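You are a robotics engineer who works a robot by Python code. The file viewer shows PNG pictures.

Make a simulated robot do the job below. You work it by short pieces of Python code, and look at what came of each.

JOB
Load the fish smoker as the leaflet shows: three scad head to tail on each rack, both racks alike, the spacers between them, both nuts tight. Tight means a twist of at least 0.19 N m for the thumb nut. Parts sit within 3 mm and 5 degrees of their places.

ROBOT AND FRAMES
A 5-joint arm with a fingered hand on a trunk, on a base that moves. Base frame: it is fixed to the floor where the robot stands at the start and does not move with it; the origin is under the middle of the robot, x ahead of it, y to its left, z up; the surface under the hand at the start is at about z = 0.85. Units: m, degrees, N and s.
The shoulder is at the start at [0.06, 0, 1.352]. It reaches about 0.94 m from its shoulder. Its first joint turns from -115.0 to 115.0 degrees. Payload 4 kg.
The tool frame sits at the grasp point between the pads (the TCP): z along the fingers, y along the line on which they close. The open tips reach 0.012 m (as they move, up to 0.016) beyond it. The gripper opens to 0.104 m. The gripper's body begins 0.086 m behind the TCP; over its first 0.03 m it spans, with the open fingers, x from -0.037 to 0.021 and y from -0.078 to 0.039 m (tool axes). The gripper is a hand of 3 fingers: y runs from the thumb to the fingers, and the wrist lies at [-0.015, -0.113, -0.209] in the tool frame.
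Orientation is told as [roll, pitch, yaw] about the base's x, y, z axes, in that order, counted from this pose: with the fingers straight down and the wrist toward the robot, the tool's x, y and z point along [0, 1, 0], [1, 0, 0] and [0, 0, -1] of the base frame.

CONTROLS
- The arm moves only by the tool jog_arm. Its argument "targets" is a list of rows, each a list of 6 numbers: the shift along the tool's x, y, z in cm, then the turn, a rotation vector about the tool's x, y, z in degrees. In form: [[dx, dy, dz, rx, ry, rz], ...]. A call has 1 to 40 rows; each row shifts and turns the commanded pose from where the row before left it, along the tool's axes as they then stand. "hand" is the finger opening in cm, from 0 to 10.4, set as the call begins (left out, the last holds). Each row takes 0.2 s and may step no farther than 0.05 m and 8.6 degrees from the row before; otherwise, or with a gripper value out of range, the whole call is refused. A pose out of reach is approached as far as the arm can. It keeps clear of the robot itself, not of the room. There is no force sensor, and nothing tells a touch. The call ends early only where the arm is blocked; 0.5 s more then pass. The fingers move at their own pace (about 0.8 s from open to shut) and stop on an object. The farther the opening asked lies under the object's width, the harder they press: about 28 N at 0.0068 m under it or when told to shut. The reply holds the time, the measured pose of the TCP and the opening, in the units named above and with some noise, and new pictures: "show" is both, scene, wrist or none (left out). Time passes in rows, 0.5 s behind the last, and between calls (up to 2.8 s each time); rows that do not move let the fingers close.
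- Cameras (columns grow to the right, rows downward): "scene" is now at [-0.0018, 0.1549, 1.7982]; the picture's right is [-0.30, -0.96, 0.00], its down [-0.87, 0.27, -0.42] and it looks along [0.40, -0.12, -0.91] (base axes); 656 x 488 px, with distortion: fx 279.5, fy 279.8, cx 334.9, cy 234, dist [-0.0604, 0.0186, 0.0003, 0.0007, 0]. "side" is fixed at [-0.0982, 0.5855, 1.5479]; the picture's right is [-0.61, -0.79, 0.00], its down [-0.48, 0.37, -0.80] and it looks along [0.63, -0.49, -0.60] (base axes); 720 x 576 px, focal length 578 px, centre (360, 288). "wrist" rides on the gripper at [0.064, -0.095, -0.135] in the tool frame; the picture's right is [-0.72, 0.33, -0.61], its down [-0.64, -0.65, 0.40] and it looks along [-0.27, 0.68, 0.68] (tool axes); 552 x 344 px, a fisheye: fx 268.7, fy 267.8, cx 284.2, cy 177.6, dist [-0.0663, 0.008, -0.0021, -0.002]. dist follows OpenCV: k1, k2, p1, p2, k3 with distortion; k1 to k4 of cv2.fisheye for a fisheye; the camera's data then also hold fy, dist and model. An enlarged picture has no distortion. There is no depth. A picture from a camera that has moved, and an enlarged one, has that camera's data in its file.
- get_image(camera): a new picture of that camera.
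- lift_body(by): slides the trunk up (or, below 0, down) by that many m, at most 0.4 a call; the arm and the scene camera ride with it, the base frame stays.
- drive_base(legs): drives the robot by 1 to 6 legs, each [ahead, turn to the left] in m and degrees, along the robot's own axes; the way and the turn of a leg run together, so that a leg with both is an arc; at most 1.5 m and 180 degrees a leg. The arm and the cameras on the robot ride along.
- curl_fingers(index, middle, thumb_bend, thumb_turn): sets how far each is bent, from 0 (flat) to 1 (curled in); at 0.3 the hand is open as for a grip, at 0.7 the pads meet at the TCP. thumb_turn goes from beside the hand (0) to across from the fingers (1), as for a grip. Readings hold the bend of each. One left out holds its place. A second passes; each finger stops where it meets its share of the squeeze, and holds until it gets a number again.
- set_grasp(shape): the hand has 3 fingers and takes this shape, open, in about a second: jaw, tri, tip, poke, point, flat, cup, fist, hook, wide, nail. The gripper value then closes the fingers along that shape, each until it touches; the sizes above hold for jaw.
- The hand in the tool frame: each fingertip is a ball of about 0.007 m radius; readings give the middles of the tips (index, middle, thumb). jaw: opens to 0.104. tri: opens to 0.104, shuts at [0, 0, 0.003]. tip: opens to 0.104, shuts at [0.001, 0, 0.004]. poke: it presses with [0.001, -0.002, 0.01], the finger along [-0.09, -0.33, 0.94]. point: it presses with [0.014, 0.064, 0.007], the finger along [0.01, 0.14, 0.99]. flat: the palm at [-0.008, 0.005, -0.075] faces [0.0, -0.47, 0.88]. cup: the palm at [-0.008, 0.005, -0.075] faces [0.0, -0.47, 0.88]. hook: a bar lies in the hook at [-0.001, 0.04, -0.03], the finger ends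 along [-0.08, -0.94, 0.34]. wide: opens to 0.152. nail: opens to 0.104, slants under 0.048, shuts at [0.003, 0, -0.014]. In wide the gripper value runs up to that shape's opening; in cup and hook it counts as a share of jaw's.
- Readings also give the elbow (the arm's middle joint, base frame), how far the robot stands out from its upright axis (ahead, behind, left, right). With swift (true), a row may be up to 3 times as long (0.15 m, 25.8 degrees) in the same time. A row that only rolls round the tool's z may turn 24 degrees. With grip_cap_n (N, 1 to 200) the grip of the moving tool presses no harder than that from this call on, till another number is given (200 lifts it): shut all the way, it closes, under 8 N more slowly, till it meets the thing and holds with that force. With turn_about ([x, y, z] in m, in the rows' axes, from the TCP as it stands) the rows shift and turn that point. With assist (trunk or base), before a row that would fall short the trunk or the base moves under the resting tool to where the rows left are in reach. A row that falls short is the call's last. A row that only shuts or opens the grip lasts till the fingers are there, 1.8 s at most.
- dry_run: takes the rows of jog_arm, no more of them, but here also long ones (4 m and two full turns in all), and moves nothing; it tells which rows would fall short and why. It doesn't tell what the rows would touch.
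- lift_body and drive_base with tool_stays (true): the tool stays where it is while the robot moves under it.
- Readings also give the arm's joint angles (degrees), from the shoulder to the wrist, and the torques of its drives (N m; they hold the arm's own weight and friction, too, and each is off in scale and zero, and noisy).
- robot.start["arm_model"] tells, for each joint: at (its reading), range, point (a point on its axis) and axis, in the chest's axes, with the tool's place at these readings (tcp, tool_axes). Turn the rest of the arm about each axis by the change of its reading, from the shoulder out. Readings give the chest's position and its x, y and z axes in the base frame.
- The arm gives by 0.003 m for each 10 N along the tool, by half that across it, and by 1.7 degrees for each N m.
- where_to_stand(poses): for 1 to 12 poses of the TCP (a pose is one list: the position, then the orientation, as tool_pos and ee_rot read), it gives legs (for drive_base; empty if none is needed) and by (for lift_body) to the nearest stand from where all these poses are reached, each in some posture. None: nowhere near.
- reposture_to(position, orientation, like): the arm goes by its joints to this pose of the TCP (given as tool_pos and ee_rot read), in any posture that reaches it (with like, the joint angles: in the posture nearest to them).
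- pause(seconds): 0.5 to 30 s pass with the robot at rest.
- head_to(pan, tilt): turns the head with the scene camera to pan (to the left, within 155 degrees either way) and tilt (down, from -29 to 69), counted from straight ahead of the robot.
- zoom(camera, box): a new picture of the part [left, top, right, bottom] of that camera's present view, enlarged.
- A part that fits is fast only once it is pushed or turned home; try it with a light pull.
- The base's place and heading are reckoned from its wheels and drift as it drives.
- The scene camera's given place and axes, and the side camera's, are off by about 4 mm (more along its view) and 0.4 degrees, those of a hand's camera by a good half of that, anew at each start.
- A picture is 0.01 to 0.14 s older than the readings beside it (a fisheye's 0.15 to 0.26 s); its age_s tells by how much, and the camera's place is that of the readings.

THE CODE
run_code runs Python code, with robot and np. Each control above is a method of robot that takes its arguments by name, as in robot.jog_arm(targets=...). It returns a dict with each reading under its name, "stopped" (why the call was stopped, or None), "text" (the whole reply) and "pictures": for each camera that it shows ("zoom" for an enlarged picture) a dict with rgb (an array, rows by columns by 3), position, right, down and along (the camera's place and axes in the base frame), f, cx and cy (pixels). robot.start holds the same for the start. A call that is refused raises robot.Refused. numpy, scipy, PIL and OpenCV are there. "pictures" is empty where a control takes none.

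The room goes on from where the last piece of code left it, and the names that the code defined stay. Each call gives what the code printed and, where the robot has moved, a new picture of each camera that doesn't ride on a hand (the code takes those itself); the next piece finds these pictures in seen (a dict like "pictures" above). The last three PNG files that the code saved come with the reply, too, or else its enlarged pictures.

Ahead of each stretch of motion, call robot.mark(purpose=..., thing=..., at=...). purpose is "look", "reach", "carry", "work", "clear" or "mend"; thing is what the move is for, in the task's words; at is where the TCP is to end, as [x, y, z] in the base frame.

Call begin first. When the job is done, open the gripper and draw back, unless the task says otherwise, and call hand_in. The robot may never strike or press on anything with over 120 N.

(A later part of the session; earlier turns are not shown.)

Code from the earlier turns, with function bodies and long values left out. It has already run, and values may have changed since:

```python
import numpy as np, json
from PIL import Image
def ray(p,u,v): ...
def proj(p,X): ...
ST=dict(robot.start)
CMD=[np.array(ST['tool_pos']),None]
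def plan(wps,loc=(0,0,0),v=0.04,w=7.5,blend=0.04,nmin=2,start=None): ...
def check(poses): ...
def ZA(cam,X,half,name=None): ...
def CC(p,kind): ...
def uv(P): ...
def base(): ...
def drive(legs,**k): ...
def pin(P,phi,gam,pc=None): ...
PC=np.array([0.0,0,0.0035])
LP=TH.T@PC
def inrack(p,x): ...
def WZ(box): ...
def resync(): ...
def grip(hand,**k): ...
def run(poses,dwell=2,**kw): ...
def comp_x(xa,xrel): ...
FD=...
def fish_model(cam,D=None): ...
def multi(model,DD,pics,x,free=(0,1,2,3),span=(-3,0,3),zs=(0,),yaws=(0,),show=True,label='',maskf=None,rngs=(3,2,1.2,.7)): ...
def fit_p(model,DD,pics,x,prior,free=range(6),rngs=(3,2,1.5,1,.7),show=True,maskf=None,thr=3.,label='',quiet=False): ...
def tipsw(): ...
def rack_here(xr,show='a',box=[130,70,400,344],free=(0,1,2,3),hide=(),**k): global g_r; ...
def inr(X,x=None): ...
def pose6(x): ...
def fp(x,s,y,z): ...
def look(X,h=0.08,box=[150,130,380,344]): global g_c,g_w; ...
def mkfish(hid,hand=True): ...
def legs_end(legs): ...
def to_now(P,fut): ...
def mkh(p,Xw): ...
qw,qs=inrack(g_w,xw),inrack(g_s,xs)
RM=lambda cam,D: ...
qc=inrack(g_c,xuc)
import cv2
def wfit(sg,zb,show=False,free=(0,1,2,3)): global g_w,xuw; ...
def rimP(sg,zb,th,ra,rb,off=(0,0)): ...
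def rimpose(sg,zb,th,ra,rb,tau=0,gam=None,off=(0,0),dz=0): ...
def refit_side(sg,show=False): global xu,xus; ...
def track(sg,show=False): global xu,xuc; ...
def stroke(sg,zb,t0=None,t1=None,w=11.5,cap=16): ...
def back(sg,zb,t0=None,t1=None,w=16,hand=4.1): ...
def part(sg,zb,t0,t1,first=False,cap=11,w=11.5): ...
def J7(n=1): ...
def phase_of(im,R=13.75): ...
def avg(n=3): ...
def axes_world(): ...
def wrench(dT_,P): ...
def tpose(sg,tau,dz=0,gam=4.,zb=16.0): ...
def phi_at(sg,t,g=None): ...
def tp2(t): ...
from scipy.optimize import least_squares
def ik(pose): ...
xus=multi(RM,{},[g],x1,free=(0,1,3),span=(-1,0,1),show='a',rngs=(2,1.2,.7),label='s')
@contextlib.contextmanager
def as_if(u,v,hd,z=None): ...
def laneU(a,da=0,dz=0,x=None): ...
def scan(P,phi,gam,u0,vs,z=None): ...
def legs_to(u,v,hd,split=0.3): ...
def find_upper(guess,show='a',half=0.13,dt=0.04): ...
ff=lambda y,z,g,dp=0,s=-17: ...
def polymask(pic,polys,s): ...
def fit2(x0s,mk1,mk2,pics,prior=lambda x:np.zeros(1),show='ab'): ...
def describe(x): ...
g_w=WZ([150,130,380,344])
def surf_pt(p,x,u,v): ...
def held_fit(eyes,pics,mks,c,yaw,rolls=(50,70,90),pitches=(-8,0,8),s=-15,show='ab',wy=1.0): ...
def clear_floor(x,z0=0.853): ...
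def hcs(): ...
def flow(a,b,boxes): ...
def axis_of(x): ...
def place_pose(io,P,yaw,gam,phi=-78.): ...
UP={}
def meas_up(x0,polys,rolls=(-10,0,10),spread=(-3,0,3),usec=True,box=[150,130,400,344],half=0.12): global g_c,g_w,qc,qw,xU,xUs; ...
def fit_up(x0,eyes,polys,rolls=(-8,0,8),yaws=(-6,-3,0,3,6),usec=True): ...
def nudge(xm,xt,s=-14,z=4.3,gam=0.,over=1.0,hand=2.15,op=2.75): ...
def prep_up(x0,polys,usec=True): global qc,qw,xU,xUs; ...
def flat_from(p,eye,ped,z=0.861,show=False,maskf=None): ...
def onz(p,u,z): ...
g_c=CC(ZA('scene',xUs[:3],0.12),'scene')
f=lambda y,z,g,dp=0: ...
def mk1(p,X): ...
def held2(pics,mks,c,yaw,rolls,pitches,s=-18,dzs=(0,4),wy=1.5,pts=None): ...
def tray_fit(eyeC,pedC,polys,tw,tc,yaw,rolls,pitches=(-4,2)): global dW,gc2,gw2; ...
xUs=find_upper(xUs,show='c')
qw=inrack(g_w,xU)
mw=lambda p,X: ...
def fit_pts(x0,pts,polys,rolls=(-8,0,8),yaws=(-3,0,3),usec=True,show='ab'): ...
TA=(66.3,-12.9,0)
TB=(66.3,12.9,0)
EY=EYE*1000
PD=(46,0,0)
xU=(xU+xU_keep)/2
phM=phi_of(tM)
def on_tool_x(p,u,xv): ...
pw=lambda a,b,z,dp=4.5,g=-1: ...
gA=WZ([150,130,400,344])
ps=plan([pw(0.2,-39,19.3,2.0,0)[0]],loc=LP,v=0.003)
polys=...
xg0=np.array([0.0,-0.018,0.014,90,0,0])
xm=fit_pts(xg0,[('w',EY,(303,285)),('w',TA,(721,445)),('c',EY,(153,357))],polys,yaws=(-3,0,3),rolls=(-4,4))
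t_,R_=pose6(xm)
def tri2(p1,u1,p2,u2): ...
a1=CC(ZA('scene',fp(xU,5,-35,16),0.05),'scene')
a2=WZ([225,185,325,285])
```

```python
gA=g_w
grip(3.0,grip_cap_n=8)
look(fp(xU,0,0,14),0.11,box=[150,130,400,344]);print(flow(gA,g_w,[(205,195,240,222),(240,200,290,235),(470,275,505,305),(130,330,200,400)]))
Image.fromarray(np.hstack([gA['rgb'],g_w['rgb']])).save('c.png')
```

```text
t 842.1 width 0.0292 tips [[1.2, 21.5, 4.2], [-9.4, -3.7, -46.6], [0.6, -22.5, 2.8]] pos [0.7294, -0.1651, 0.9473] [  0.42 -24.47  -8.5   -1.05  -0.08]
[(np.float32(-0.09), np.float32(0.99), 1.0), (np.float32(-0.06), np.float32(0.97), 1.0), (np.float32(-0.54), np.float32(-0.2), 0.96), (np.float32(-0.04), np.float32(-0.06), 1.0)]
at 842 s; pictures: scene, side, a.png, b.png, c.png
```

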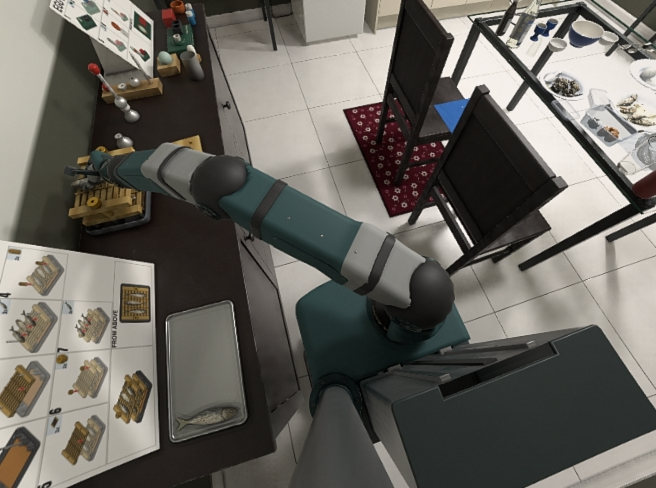

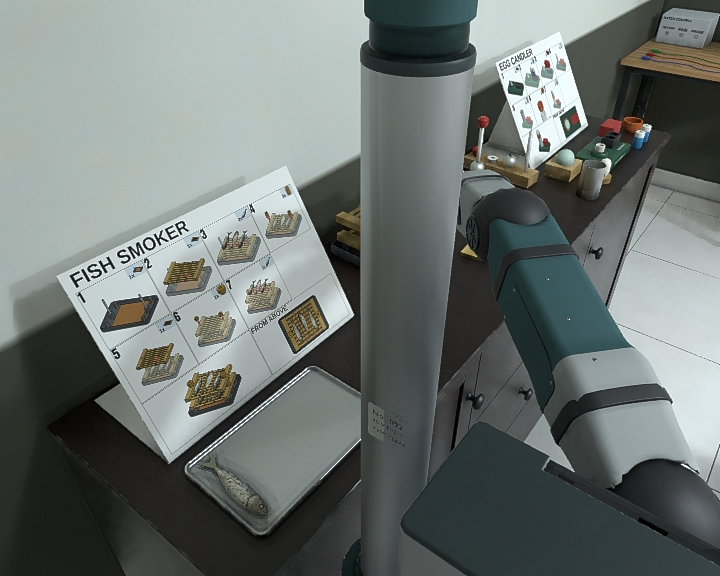

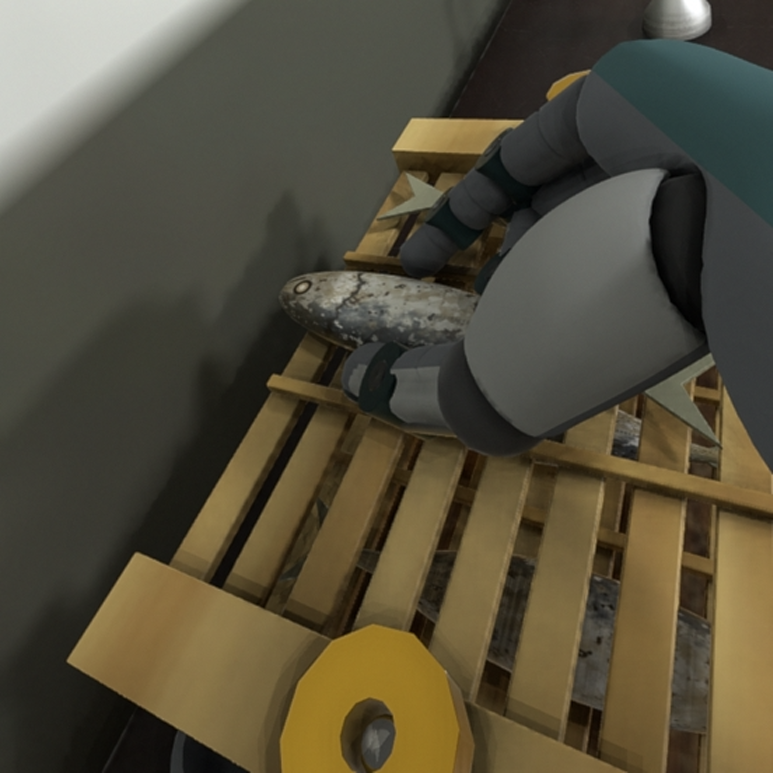

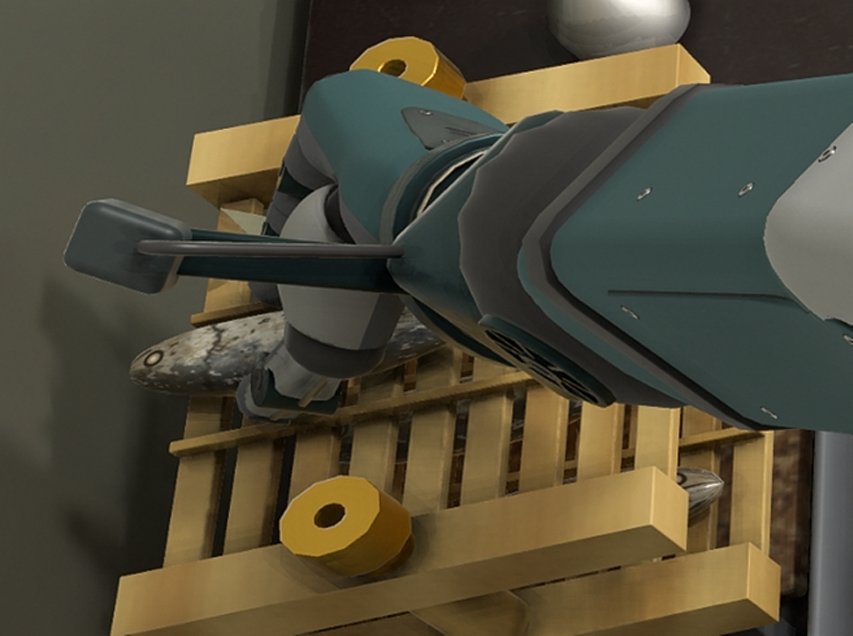

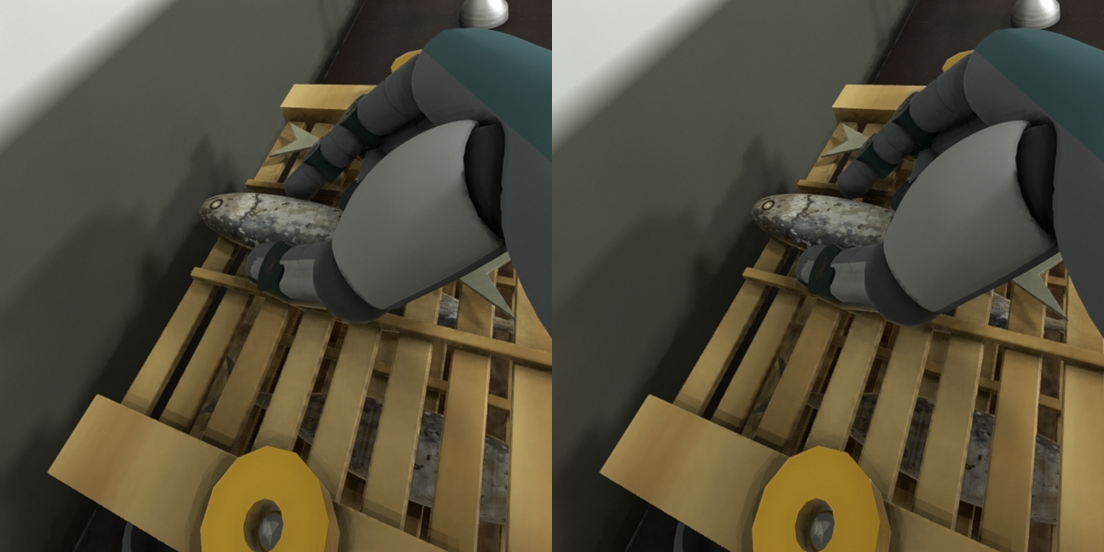

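```python
UP[0]=xm=np.array([0.0003,-0.0198,0.014,85.7,0,0])
robot.mark(purpose='mend',thing='scad in the middle lane of the upper rack',at=[float(a) for a in fp(xU,-5,-93,16.5)])
fut=legs_end([[0.05,0]]);Pn=to_now(fp(xU,-5,-92,36),fut);print(inr(Pn,xU))
Pp=CMD[0]+CMD[1]@PC
wE=pin(Pn,phM+9,0);print(wE[1:])
ps=plan([pin(Pp+[0,0,0.018],phM+2.5,0)[0],wE[0]],loc=LP,v=0.014,blend=0.008,w=5);check(ps)
for p in ps: print(inr(p[0]+np.array(ST['fingertips'])[[0,2]]@p[1].T,xU).tolist())
run(ps,dwell=0)
drive([[0.05,0.0]]);resync()
look(fp(xU,0,0,14),0.11,box=[150,130,400,344])
```

```text
[ 45.  -90.4  36. ]
(48.38631277420861, {'az': np.float64(-24.63041558163777), 'roll': np.float64(-61.87296403922943), 'lat': np.float64(-1.131079063834498e-14), 'reach': np.float64(0.6862440639272583)})
n 8 reach 0.661..0.686 roll [-67. -62.] az [-29. -25.]
[[-21.2, -41.1, 25.2], [22.7, -37.9, 25.5]]
[[-20.1, -42.6, 35.4], [23.8, -39.0, 35.8]]
[[-11.6, -52.7, 37.5], [32.2, -48.2, 37.9]]
[[-2.8, -63.3, 37.2], [40.9, -57.8, 37.6]]
[[6.1, -73.9, 37.0], [49.7, -67.4, 37.4]]
[[15.0, -84.5, 36.7], [58.4, -77.1, 37.1]]
[[21.0, -91.6, 36.5], [64.3, -83.5, 37.0]]
[[24.0, -95.1, 36.4], [67.2, -86.7, 36.9]]
t 844.1 stopped None pos [ 0.7724 -0.1115  0.9638] err mm [-0.2 -2.  -0.2] deg [-0.02 -0.24 -0.09] q [-52.   74.5  32.7  14.6  61.8] chest [-0.0604, 0.2823, 1.1048]
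t 845.3 stopped None base u,v,heading [  0.0102   0.241  -76.7   ] shoulder [0.0091 0.1784] tool [0.7833, -0.1606, 0.9629] err [ 0.1 -1.9 -0.7]
resync [ 0.1 -2.  -0.8] [-0.11 -0.23 -0.1 ]
at 845 s; pictures: scene, side, a.png, b.png
```

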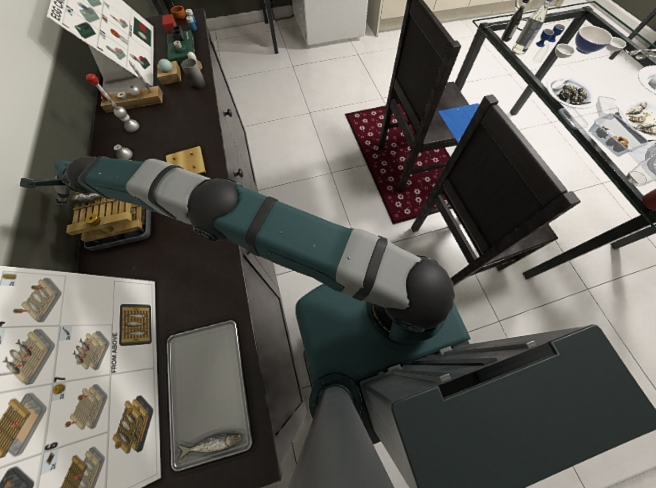

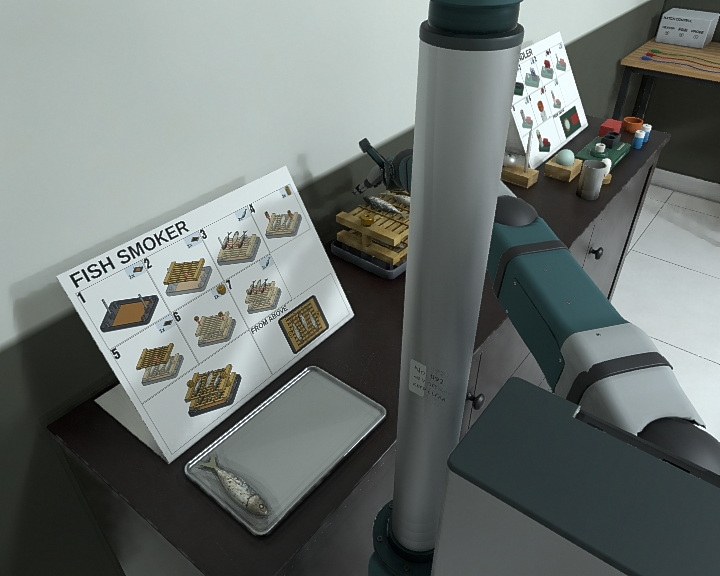

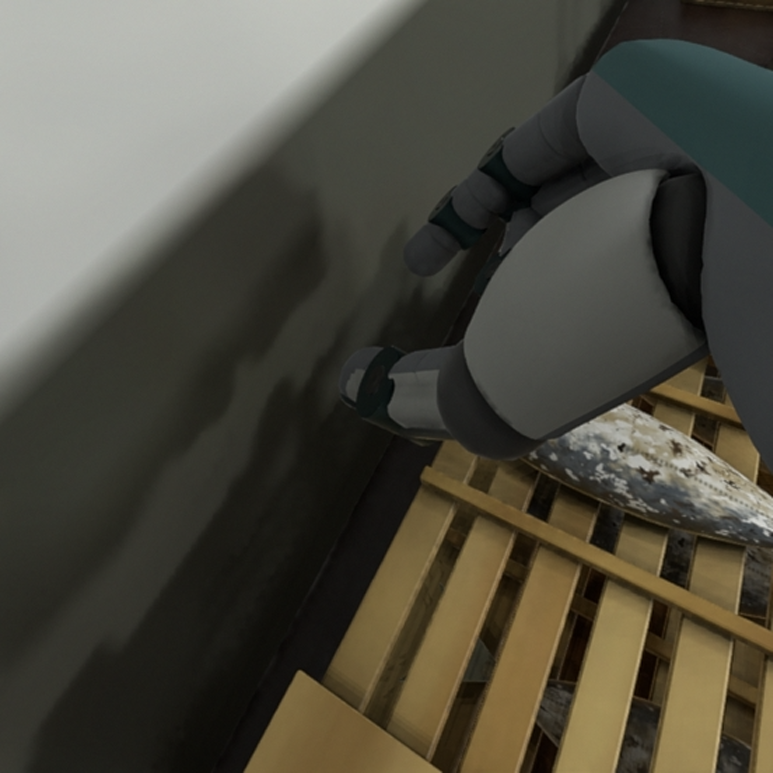

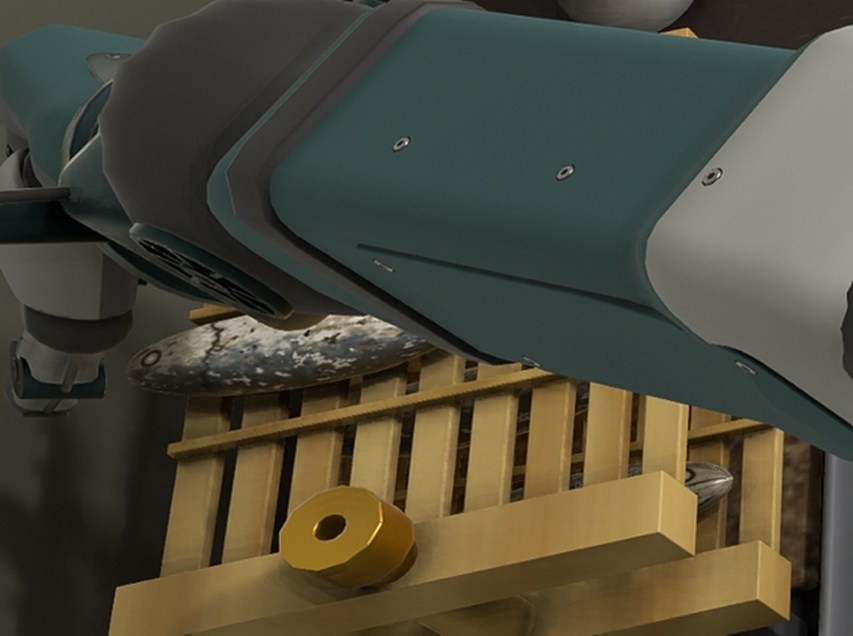

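```python
hid=[comp_x(xU,h) for h in UP.values()];xU_old=xU.copy()
xU=rack_here(xU,hide=hid,box=[220,160,470,344],show='a',span=(-2,0,2),zs=(-1,1));print((xU-xU_old)[:3]*1000,inr(tipsw(),xU),uv(tipsw()[0]))
polys=[[[0,0],[0,420],[115,420],[140,290],[250,320],[330,325],[370,315],[490,368],[853,460],[853,0]]]
m1=polymask(g_c,polys,1.3);m2=mkfish([comp_x(xUs,h) for h in UP.values()],hand=False)
xUs=multi(RM,{},[g_c],xUs,free=(0,1,3),span=(-2,0,2),maskf=lambda p,X:m1(p,X)&m2(p,X),show=False,rngs=(2,1.2,.7),label='scene rack');print((xU-xUs)[:3]*1000)
gs=CC(ZA('side',xus[:3],0.1),'side');Image.fromarray(gs['rgb']).save('b.png')
```

```text
rack 729 [   0.6945   -0.1746    0.9221 -258.6574    0.       -0.    ] n [76] med 0.11 score 53 {}
[-0.8323 -4.0168 -3.6161] [[-25.  -95.8  38.1]
 [ -6.6 -48.6  64.5]
 [ 18.8 -88.7  39.2]] [ 0.723  -0.3732]
scene rack 897 [   0.6969   -0.1709    0.9253 -258.7607    0.       -0.    ] n [114] med 0.19 score 68 {}
[-2.3399 -3.7005 -3.1708]
at 845 s; pictures: a.png, b.png
```

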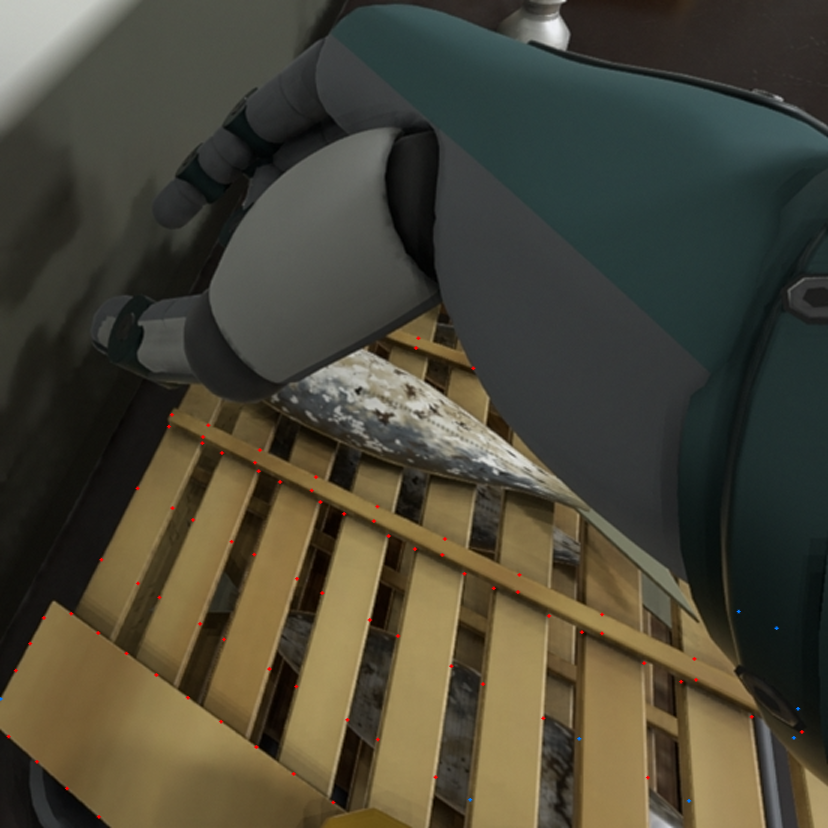

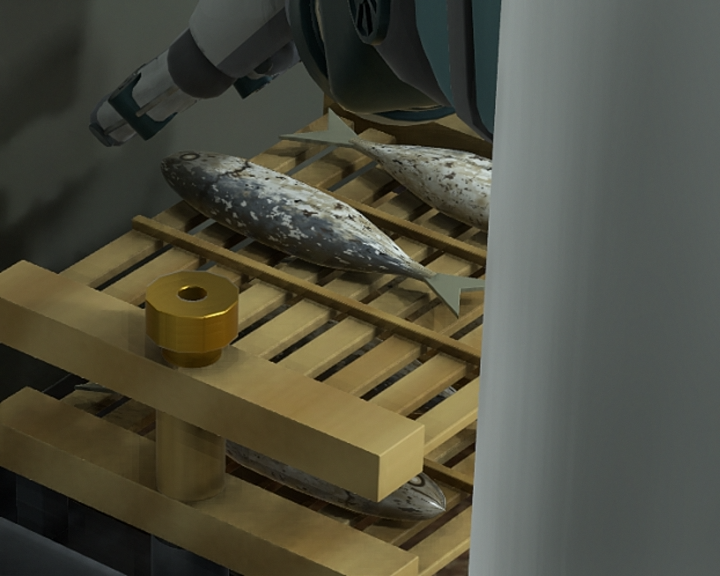

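```python
xU[2]=0.9245;xU[1]+=0.0018
xU=rack_here(xU,hide=hid,box=[220,160,470,344],show=False,span=(-1,0,1),free=(0,1,3));print(inr(tipsw(),xU))
pw=lambda a,b,z,dp=9,g=0:pin(fp(xU,a,b,z),phM+dp,g)
print(pw(-4.5,-93,16.5)[1:],pw(0,-72,16.5,8)[1:])
ps=plan([pw(-4.5,-94,28)[0],pw(-4.5,-94,16.3)[0]],loc=LP,v=0.006,blend=0.002);run(ps,dwell=1,hand=1.0,grip_cap_n=8);print(inr(tipsw(),xU))
gA=CC(ZA('side',xus[:3],0.1),'side')
ps=plan([pw(-4,-87,16.3)[0],pw(-1.5,-77,16.6,8.5)[0]],loc=LP,v=0.0025,blend=0.003);run(ps,dwell=2);print(inr(tipsw(),xU),ST['joint torques'])
gs=CC(ZA('side',xus[:3],0.1),'side');Image.fromarray(np.hstack([gA['rgb'],gs['rgb']])).save('c.png')
look(fp(xU,0,-30,14),0.11,box=[150,130,400,344])
```

```text
rack 463 [   0.694    -0.174     0.9245 -258.6348    0.       -0.    ] n [65] med 0.26 score 34 {}
[[-25.8 -96.3  35.7]
 [ -7.4 -49.   62.1]
 [ 18.  -89.2  36.8]]
(48.071816107462595, {'az': np.float64(-24.770868346626678), 'roll': np.float64(-61.608976573711644), 'lat': np.float64(1.8896995574904347e-15), 'reach': np.float64(0.6884268738820932)}) (49.017855728173735, {'az': np.float64(-25.353007545386582), 'roll': np.float64(-62.3992453384607), 'lat': np.float64(-2.07514115919703e-15), 'reach': np.float64(0.6668181304182823)})
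t 847.3 stopped None pos [ 0.7838 -0.1597  0.9439] err mm [-0.8  1.1  0.8] deg [-0.02  0.05  0.01] q [-52.   77.4  29.8  15.   61.7] chest [-0.0508, 0.2331, 1.1051]
[[-16.9 -96.7  16. ]
 [ -7.3 -50.7  43.7]
 [  9.  -91.5  16.6]]
t 849.5 stopped None pos [ 0.7682 -0.162   0.9457] err mm [ 0.9 -0.8  2.3] deg [-0.15  0.13  0.11] q [-51.5  71.   42.4   8.8  61.5] chest [-0.0508, 0.2331, 1.1051]
[[-14.  -79.6  16.3]
 [ -3.9 -33.7  43.9]
 [ 12.  -74.6  16.9]] [0.73, -24.19, 0.05, -9.59, 0.18, -0.98, -0.1]
at 850 s; pictures: scene, side, c.png, a.png, b.png
```

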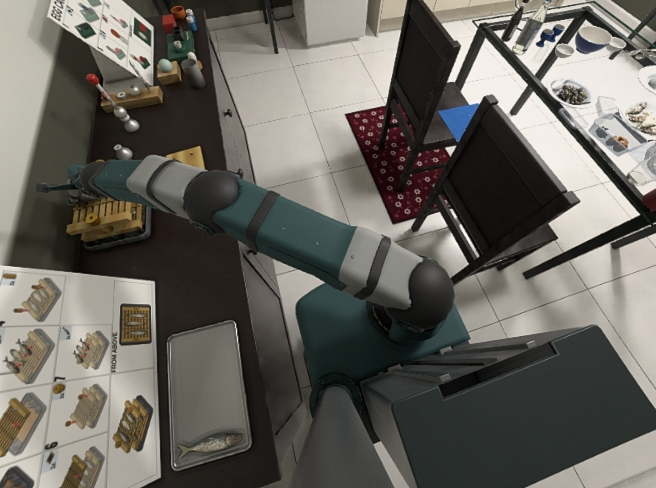

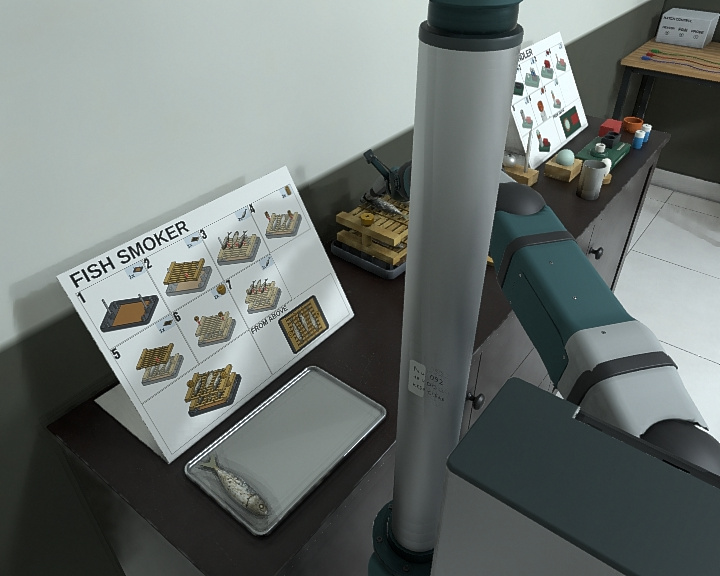

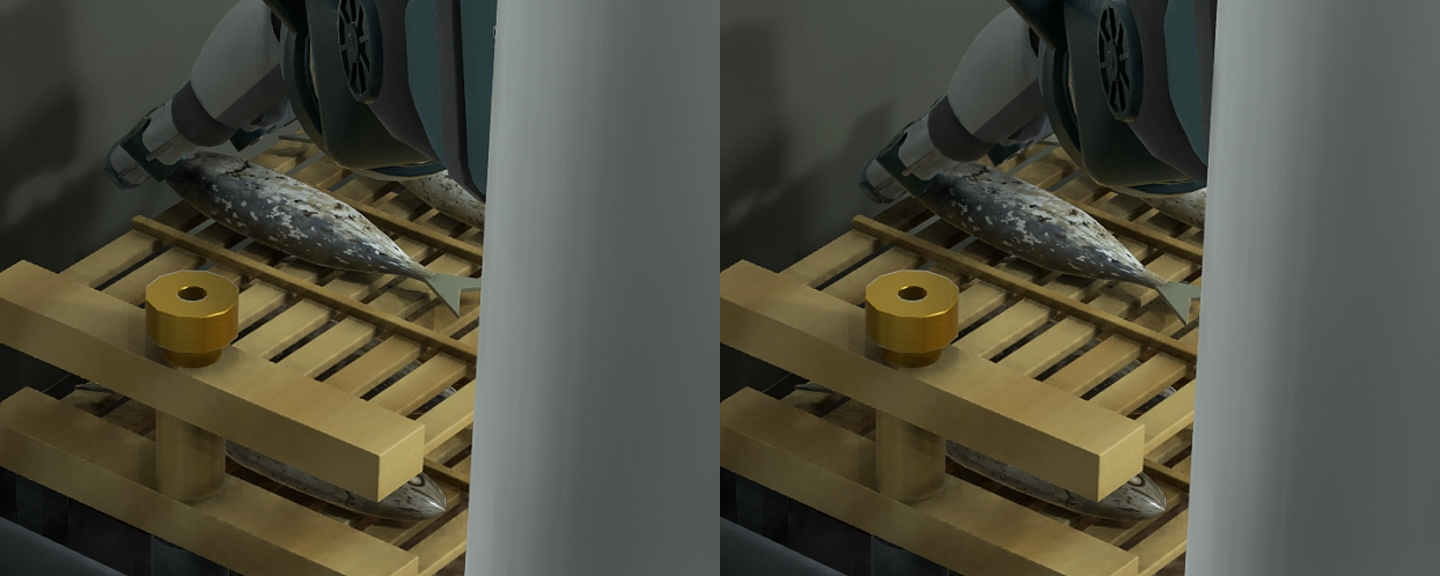

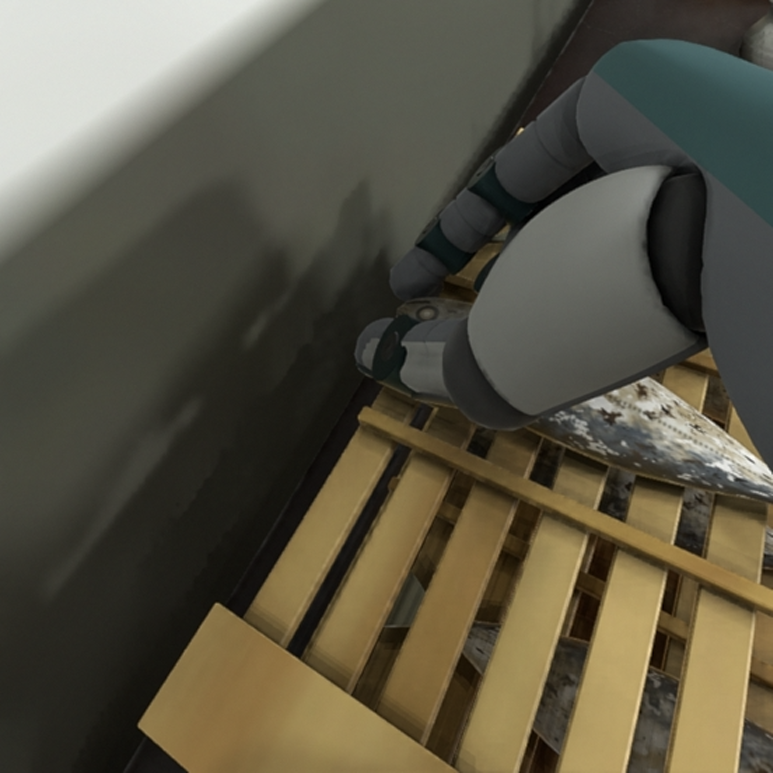

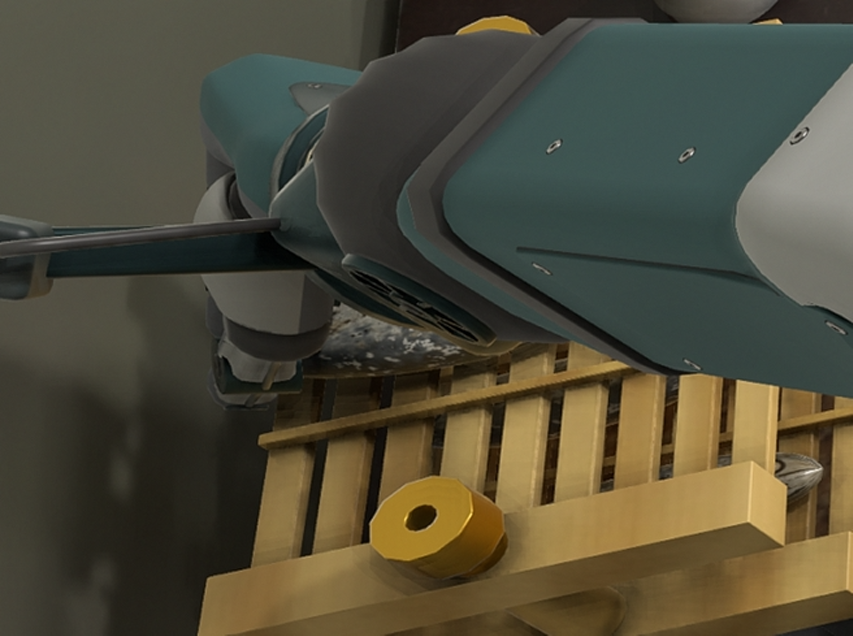

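```python
def side_fit(gs,x0,polys,pts=(),free=(0,1,3),show='ab',wrist=True):
    global xus,qs,qw,xU
    m1=polymask(gs,polys,1.0);m2=mkfish([comp_x(xus,h) for h in [x0]+[v for k,v in UP.items() if abs(k-x0[0]*1000)>20]],hand=False)
    xus=multi(RM,{},[gs],xus,free=(0,1,3),span=(-1,0,1),maskf=lambda p,X:m1(p,X)&m2(p,X),show=False,rngs=(2,1.2,.7),label='side rack');qs=inrack(gs,xus)
    ms=polymask(qs,polys,1.0);pics=[qs]
    if wrist:
        xU=rack_here(xU,hide=[comp_x(xU,h) for h in [x0]+list(UP.values())],box=[200,140,440,344],show=False,span=(-1,0,1),zs=(-1,1));qw=inrack(g_w,xU);pics.append(qw)
    t,R=pose6(xU);mf=lambda p,X:ms(p,X) if p is qs else mkh(g_w,X@R.T+t)
    def prior(x):
        r=np.radians(x[4]);tt,RR=pose6(x);e=[]
        for k,Xm,u in pts:
            p=qw if k=='w' else qs;e+=list((proj(p,(tt+RR@np.array(Xm)/1e3)[None])[0]-np.array(u)/(1.4 if k=='w' else 1.))*np.linalg.norm(tt-p['position'])*1000/p['f']/1.0)
        return np.r_[e,(x[2]*1000-6-np.hypot(13.4*np.sin(r),8*np.cos(r)))/0.7,x[5]/3,x[4]/8]
    xa=least_squares(lambda y:np.r_[prior(y),(y[:2]-x0[:2])*50,(y[3]-x0[3])/30],np.array(x0,float),x_scale=[1e-3]*3+[1]*3).x;res=[]
    for db in(-1.5,0,1.5):
        for da in(-1,0,1):
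            try: res.append(fit_p(fish_model,FD,pics,xa+np.r_[da/1e3,db/1e3,0,0,0,0],prior,maskf=mf,show=False,quiet=True,rngs=(2,1.2,.7)))
            except Exception as e: pass
    res.sort(key=lambda a:-a[1])
    for x,s_ in res[:3]: print(round(s_),np.round(x[:3]*1000,1),np.round(x[3:],1))
    return fit_p(fish_model,FD,pics,res[0][0],prior,maskf=mf,rngs=(.7,),show=show,label='fish')[0]
pS=[[[135,200],[150,140],[220,0],[720,0],[720,576],[465,576],[485,195],[420,198],[330,140],[300,165],[255,165],[215,205]]]
xm=side_fit(gs,np.array([0,-0.012,0.014,88,0,0]),pS,[('s',TA,(467,328)),('s',PD,(438,286)),('w',EY,(427,312))]);UP[0]=xm
print(inr(tipsw(),xU),np.round(1000*fp(xm,-66,0,0),1))
```

```text
side rack 858 [  0.7211  -0.132    0.9265 103.073   -0.       0.    ] n [115] med 0.14 score 78 {}
rack 557 [   0.6945   -0.1724    0.9217 -258.805     0.       -0.    ] n [60] med 0.10 score 43 {}
47 [  0.4 -13.9  14.1] [83.2  1.3 -0. ]
47 [  0.4 -13.8  14.1] [83.2  1.   0. ]
44 [  0.3 -13.9  14.1] [83.2  1.5 -0.1]
fish [ 0.0004 -0.0139  0.0141 83.1583  1.4536 -0.0457] n [64, 30] med 0.14 score 46
[[-15.2 -78.8  19.1]
 [ -5.3 -32.9  46.7]
 [ 10.8 -73.8  19.7]] [ -7.5 -79.4  14. ]
at 850 s; pictures: a.png, b.png
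```

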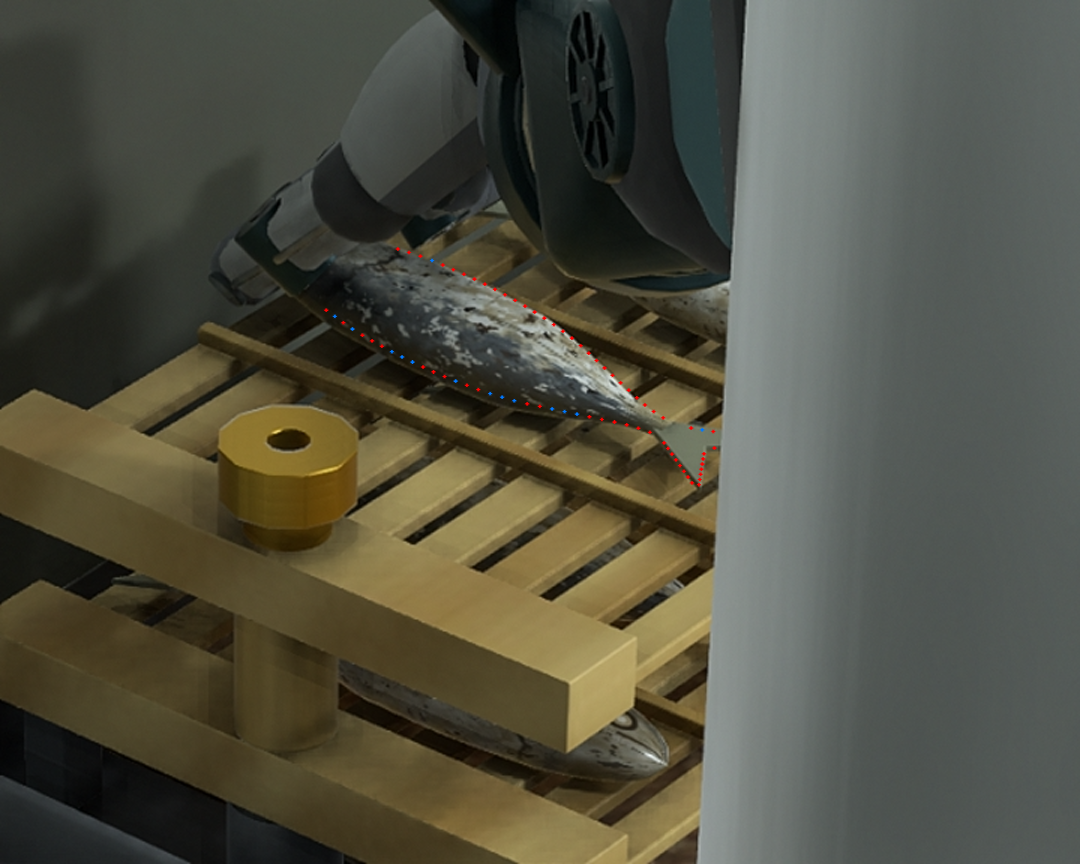

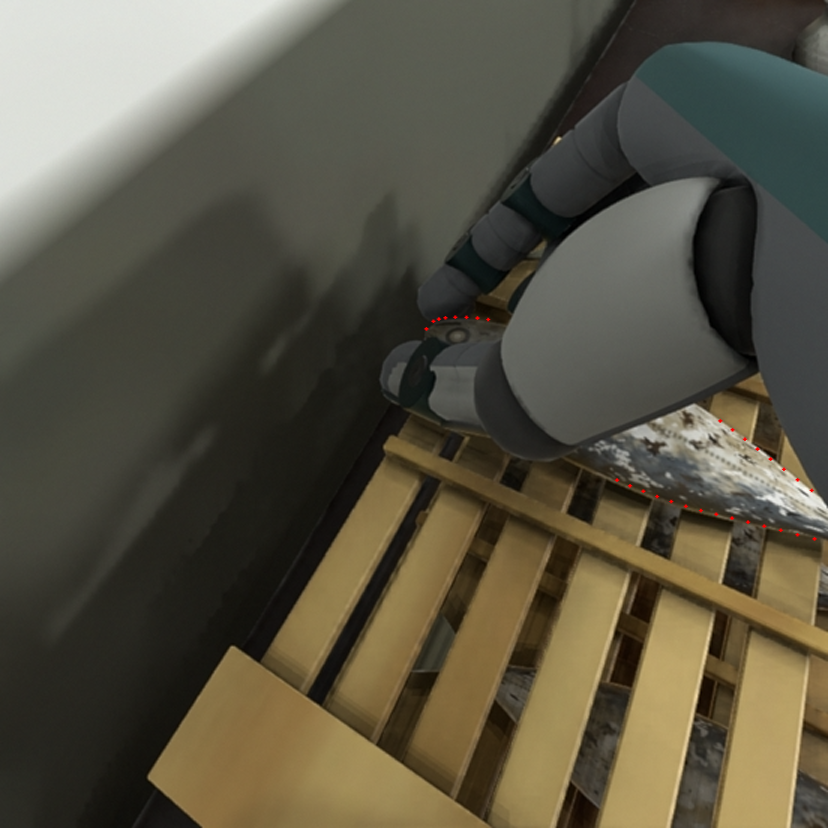

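```python
print(inr(CMD[0]+CMD[1]@PC,xU))
ps=plan([pw(0.8,-75.5,17.6,8.5,2)[0],pw(4.2,-65.5,17.6,8,2)[0]],loc=LP,v=0.002,blend=0.002);check(ps);run(ps,dwell=2);print(inr(tipsw(),xU),ST['joint torques'])
gs=CC(ZA('side',xus[:3],0.1),'side');Image.fromarray(gs['rgb']).save('c.png')
look(fp(xU,0,-30,14),0.11,box=[150,130,400,344])
```

```text
[ -2.7 -76.2  19.4]
n 9 reach 0.666..0.676 roll [-62. -63.] az [-25. -25.]
t 851.8 stopped None pos [ 0.7555 -0.1567  0.944 ] err mm [-0.  -0.2  2.3] deg [-0.03  0.09 -0.19] q [-51.4  68.2  47.1   9.   62.6] chest [-0.0509, 0.2331, 1.1051]
[[ -6.7 -67.5  18.1]
 [  0.6 -22.7  45.5]
 [ 17.7 -63.2  18.3]] [0.67, -23.69, 0.01, -9.25, 0.21, -0.92, -0.12]
at 853 s; pictures: scene, side, c.png, a.png, b.png
```

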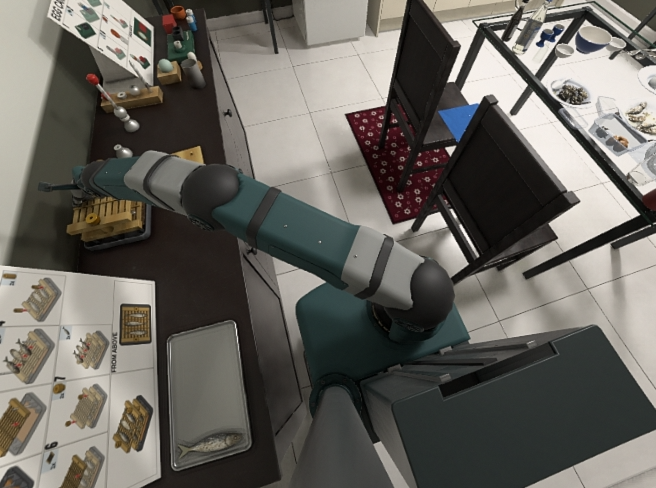

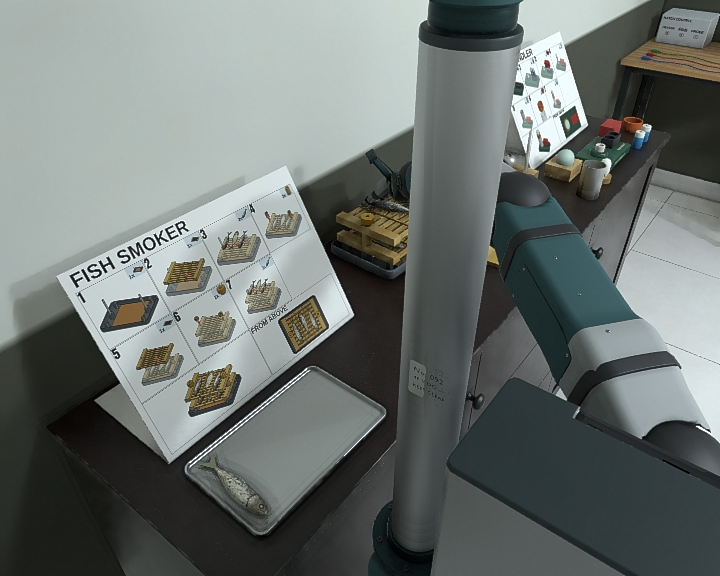

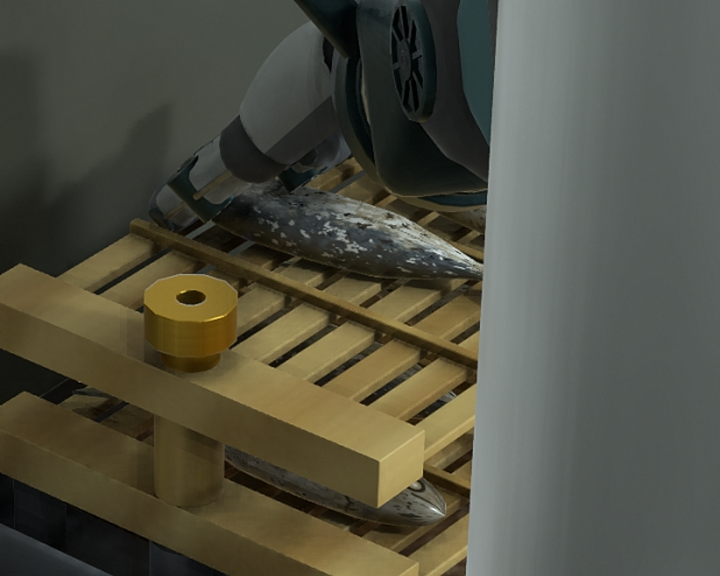

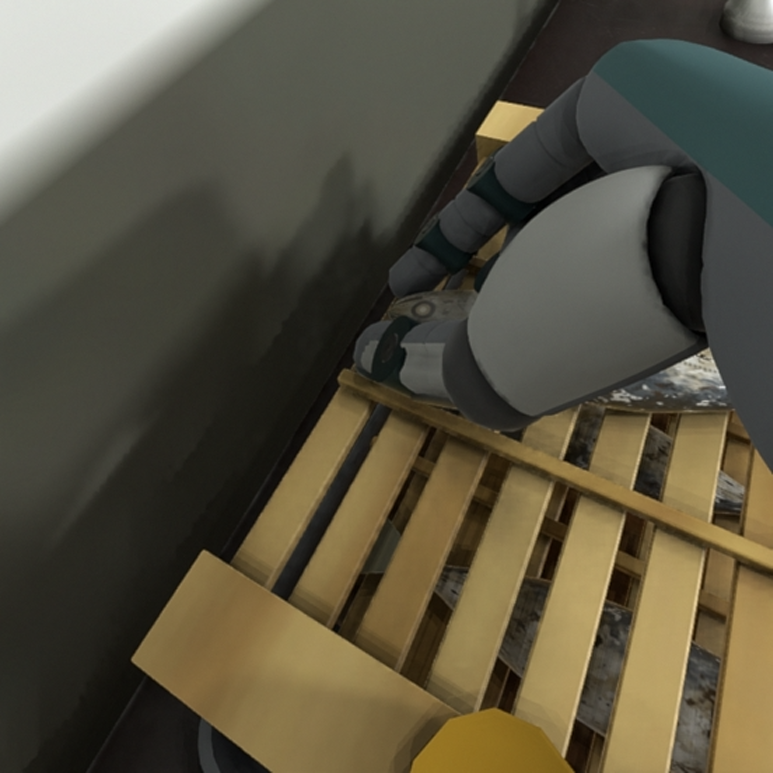

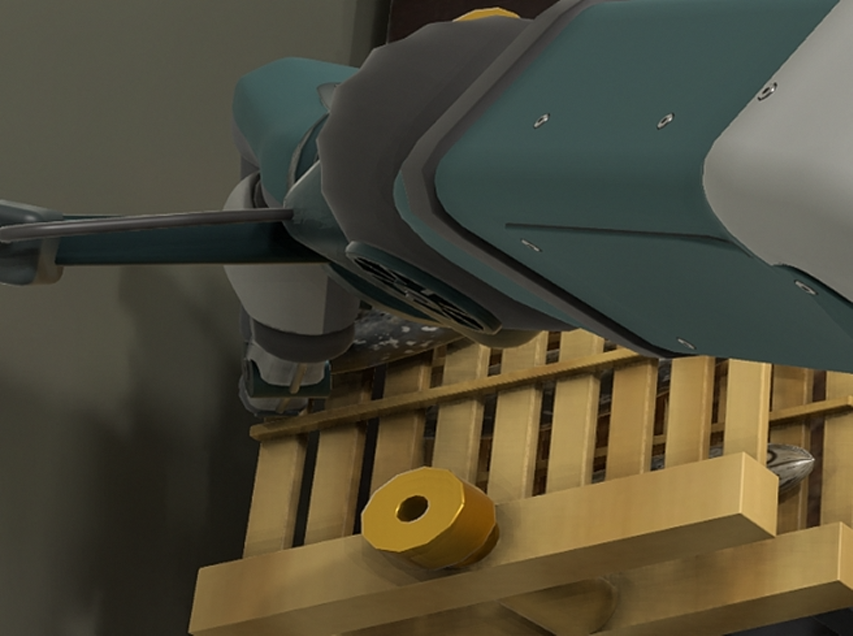

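```python
pS=[[[145,215],[160,165],[260,0],[720,0],[720,576],[465,576],[488,205],[400,205],[350,160],[330,180],[290,192],[255,188],[215,228],[165,232]]]
UP.pop(0)
xm=side_fit(gs,np.array([-0.004,-0.005,0.014,100,0,0]),pS,[('s',(43,0,0),(483,274)),('w',EY,(424,309))]);UP[0]=xm
print(inr(tipsw(),xU),[np.round(1000*fp(xm,*X),1) for X in((-66,0,0),(-15,0,0),TA,TB)])
```

```text
side rack 796 [  0.7208  -0.1318   0.9265 103.0587  -0.       0.    ] n [105] med 0.14 score 72 {}
rack 717 [   0.6946   -0.1721    0.9221 -258.4776    0.       -0.    ] n [73] med 0.10 score 53 {}
34 [-3.  -4.4 14.1] [91.8  4.  -3.9]
34 [-3.1 -4.5 14. ] [91.9  3.5 -3.9]
33 [-3.3 -4.5 14. ] [92.1  3.7 -3.9]
fish [-0.0031 -0.0045  0.014  91.9418  3.7129 -3.8607] n [56, 8] med 0.15 score 35
[[ -7.4 -67.3  17.7]
 [  0.2 -22.6  45.1]
 [ 17.1 -63.1  18. ]] [array([ -1. , -70.3,   9.6]), array([ -2.6, -19.4,  13. ]), array([ 7.7, 62.1, 17.7]), array([-18.1,  61.2,  19.3])]
at 856 s; pictures: a.png, b.png
```

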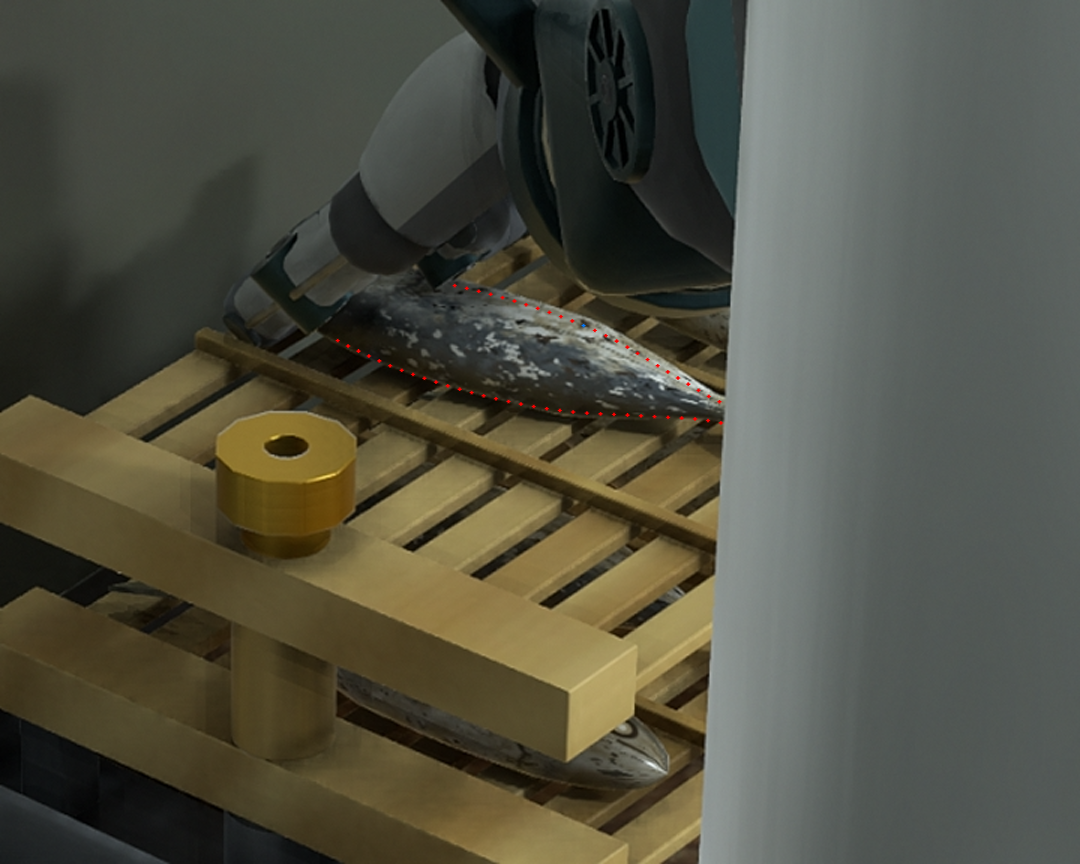

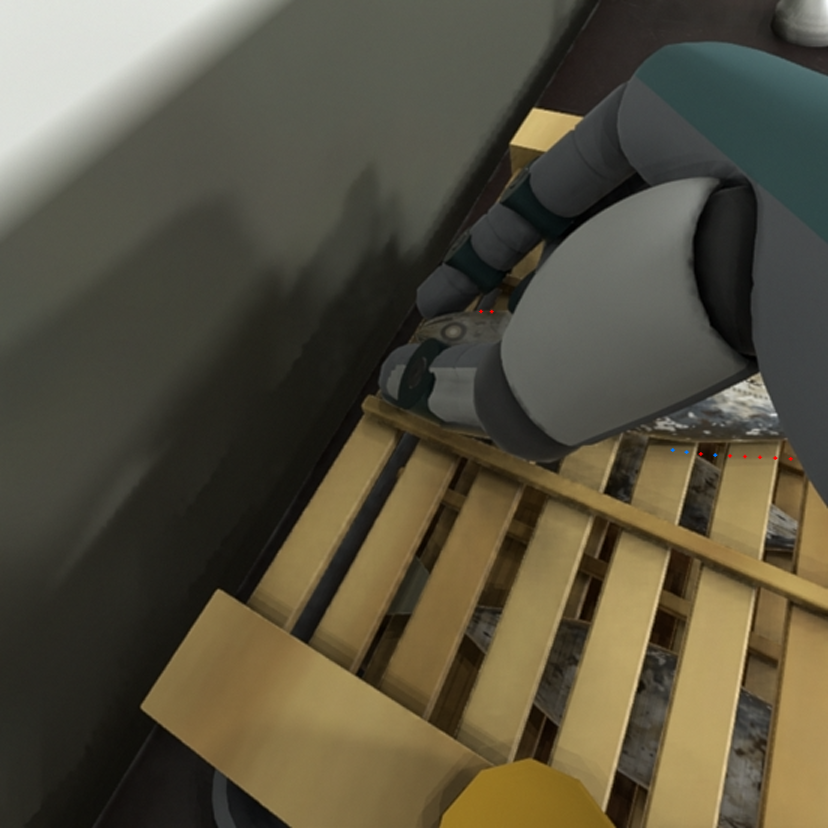

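```python
ps=plan([pw(4.5,-72,20,8,2)[0],pw(3,-70,35,8,1)[0],pw(0,-22,35,8,0)[0]],loc=LP,v=0.008,blend=0.004);check(ps);print(pw(0,-22,35,8,0)[1]);run(ps,dwell=2)
look(fp(xU,0,0,14),0.11,box=[150,130,400,344])
gs=CC(ZA('side',xus[:3],0.1),'side');Image.fromarray(gs['rgb']).save('c.png')
```

```text
n 11 reach 0.634..0.669 roll [-63. -59.] az [-25. -27.]
45.04255560763154
t 861.3 stopped None pos [ 0.7149 -0.1688  0.9612] err mm [ 1.1 -0.3  1.7] deg [-0.04 -0.18 -0.09] q [-49.5  58.8  62.2   3.1  59.1] chest [-0.0508, 0.2331, 1.1051]
at 861 s; pictures: scene, side, a.png, b.png, c.png
```

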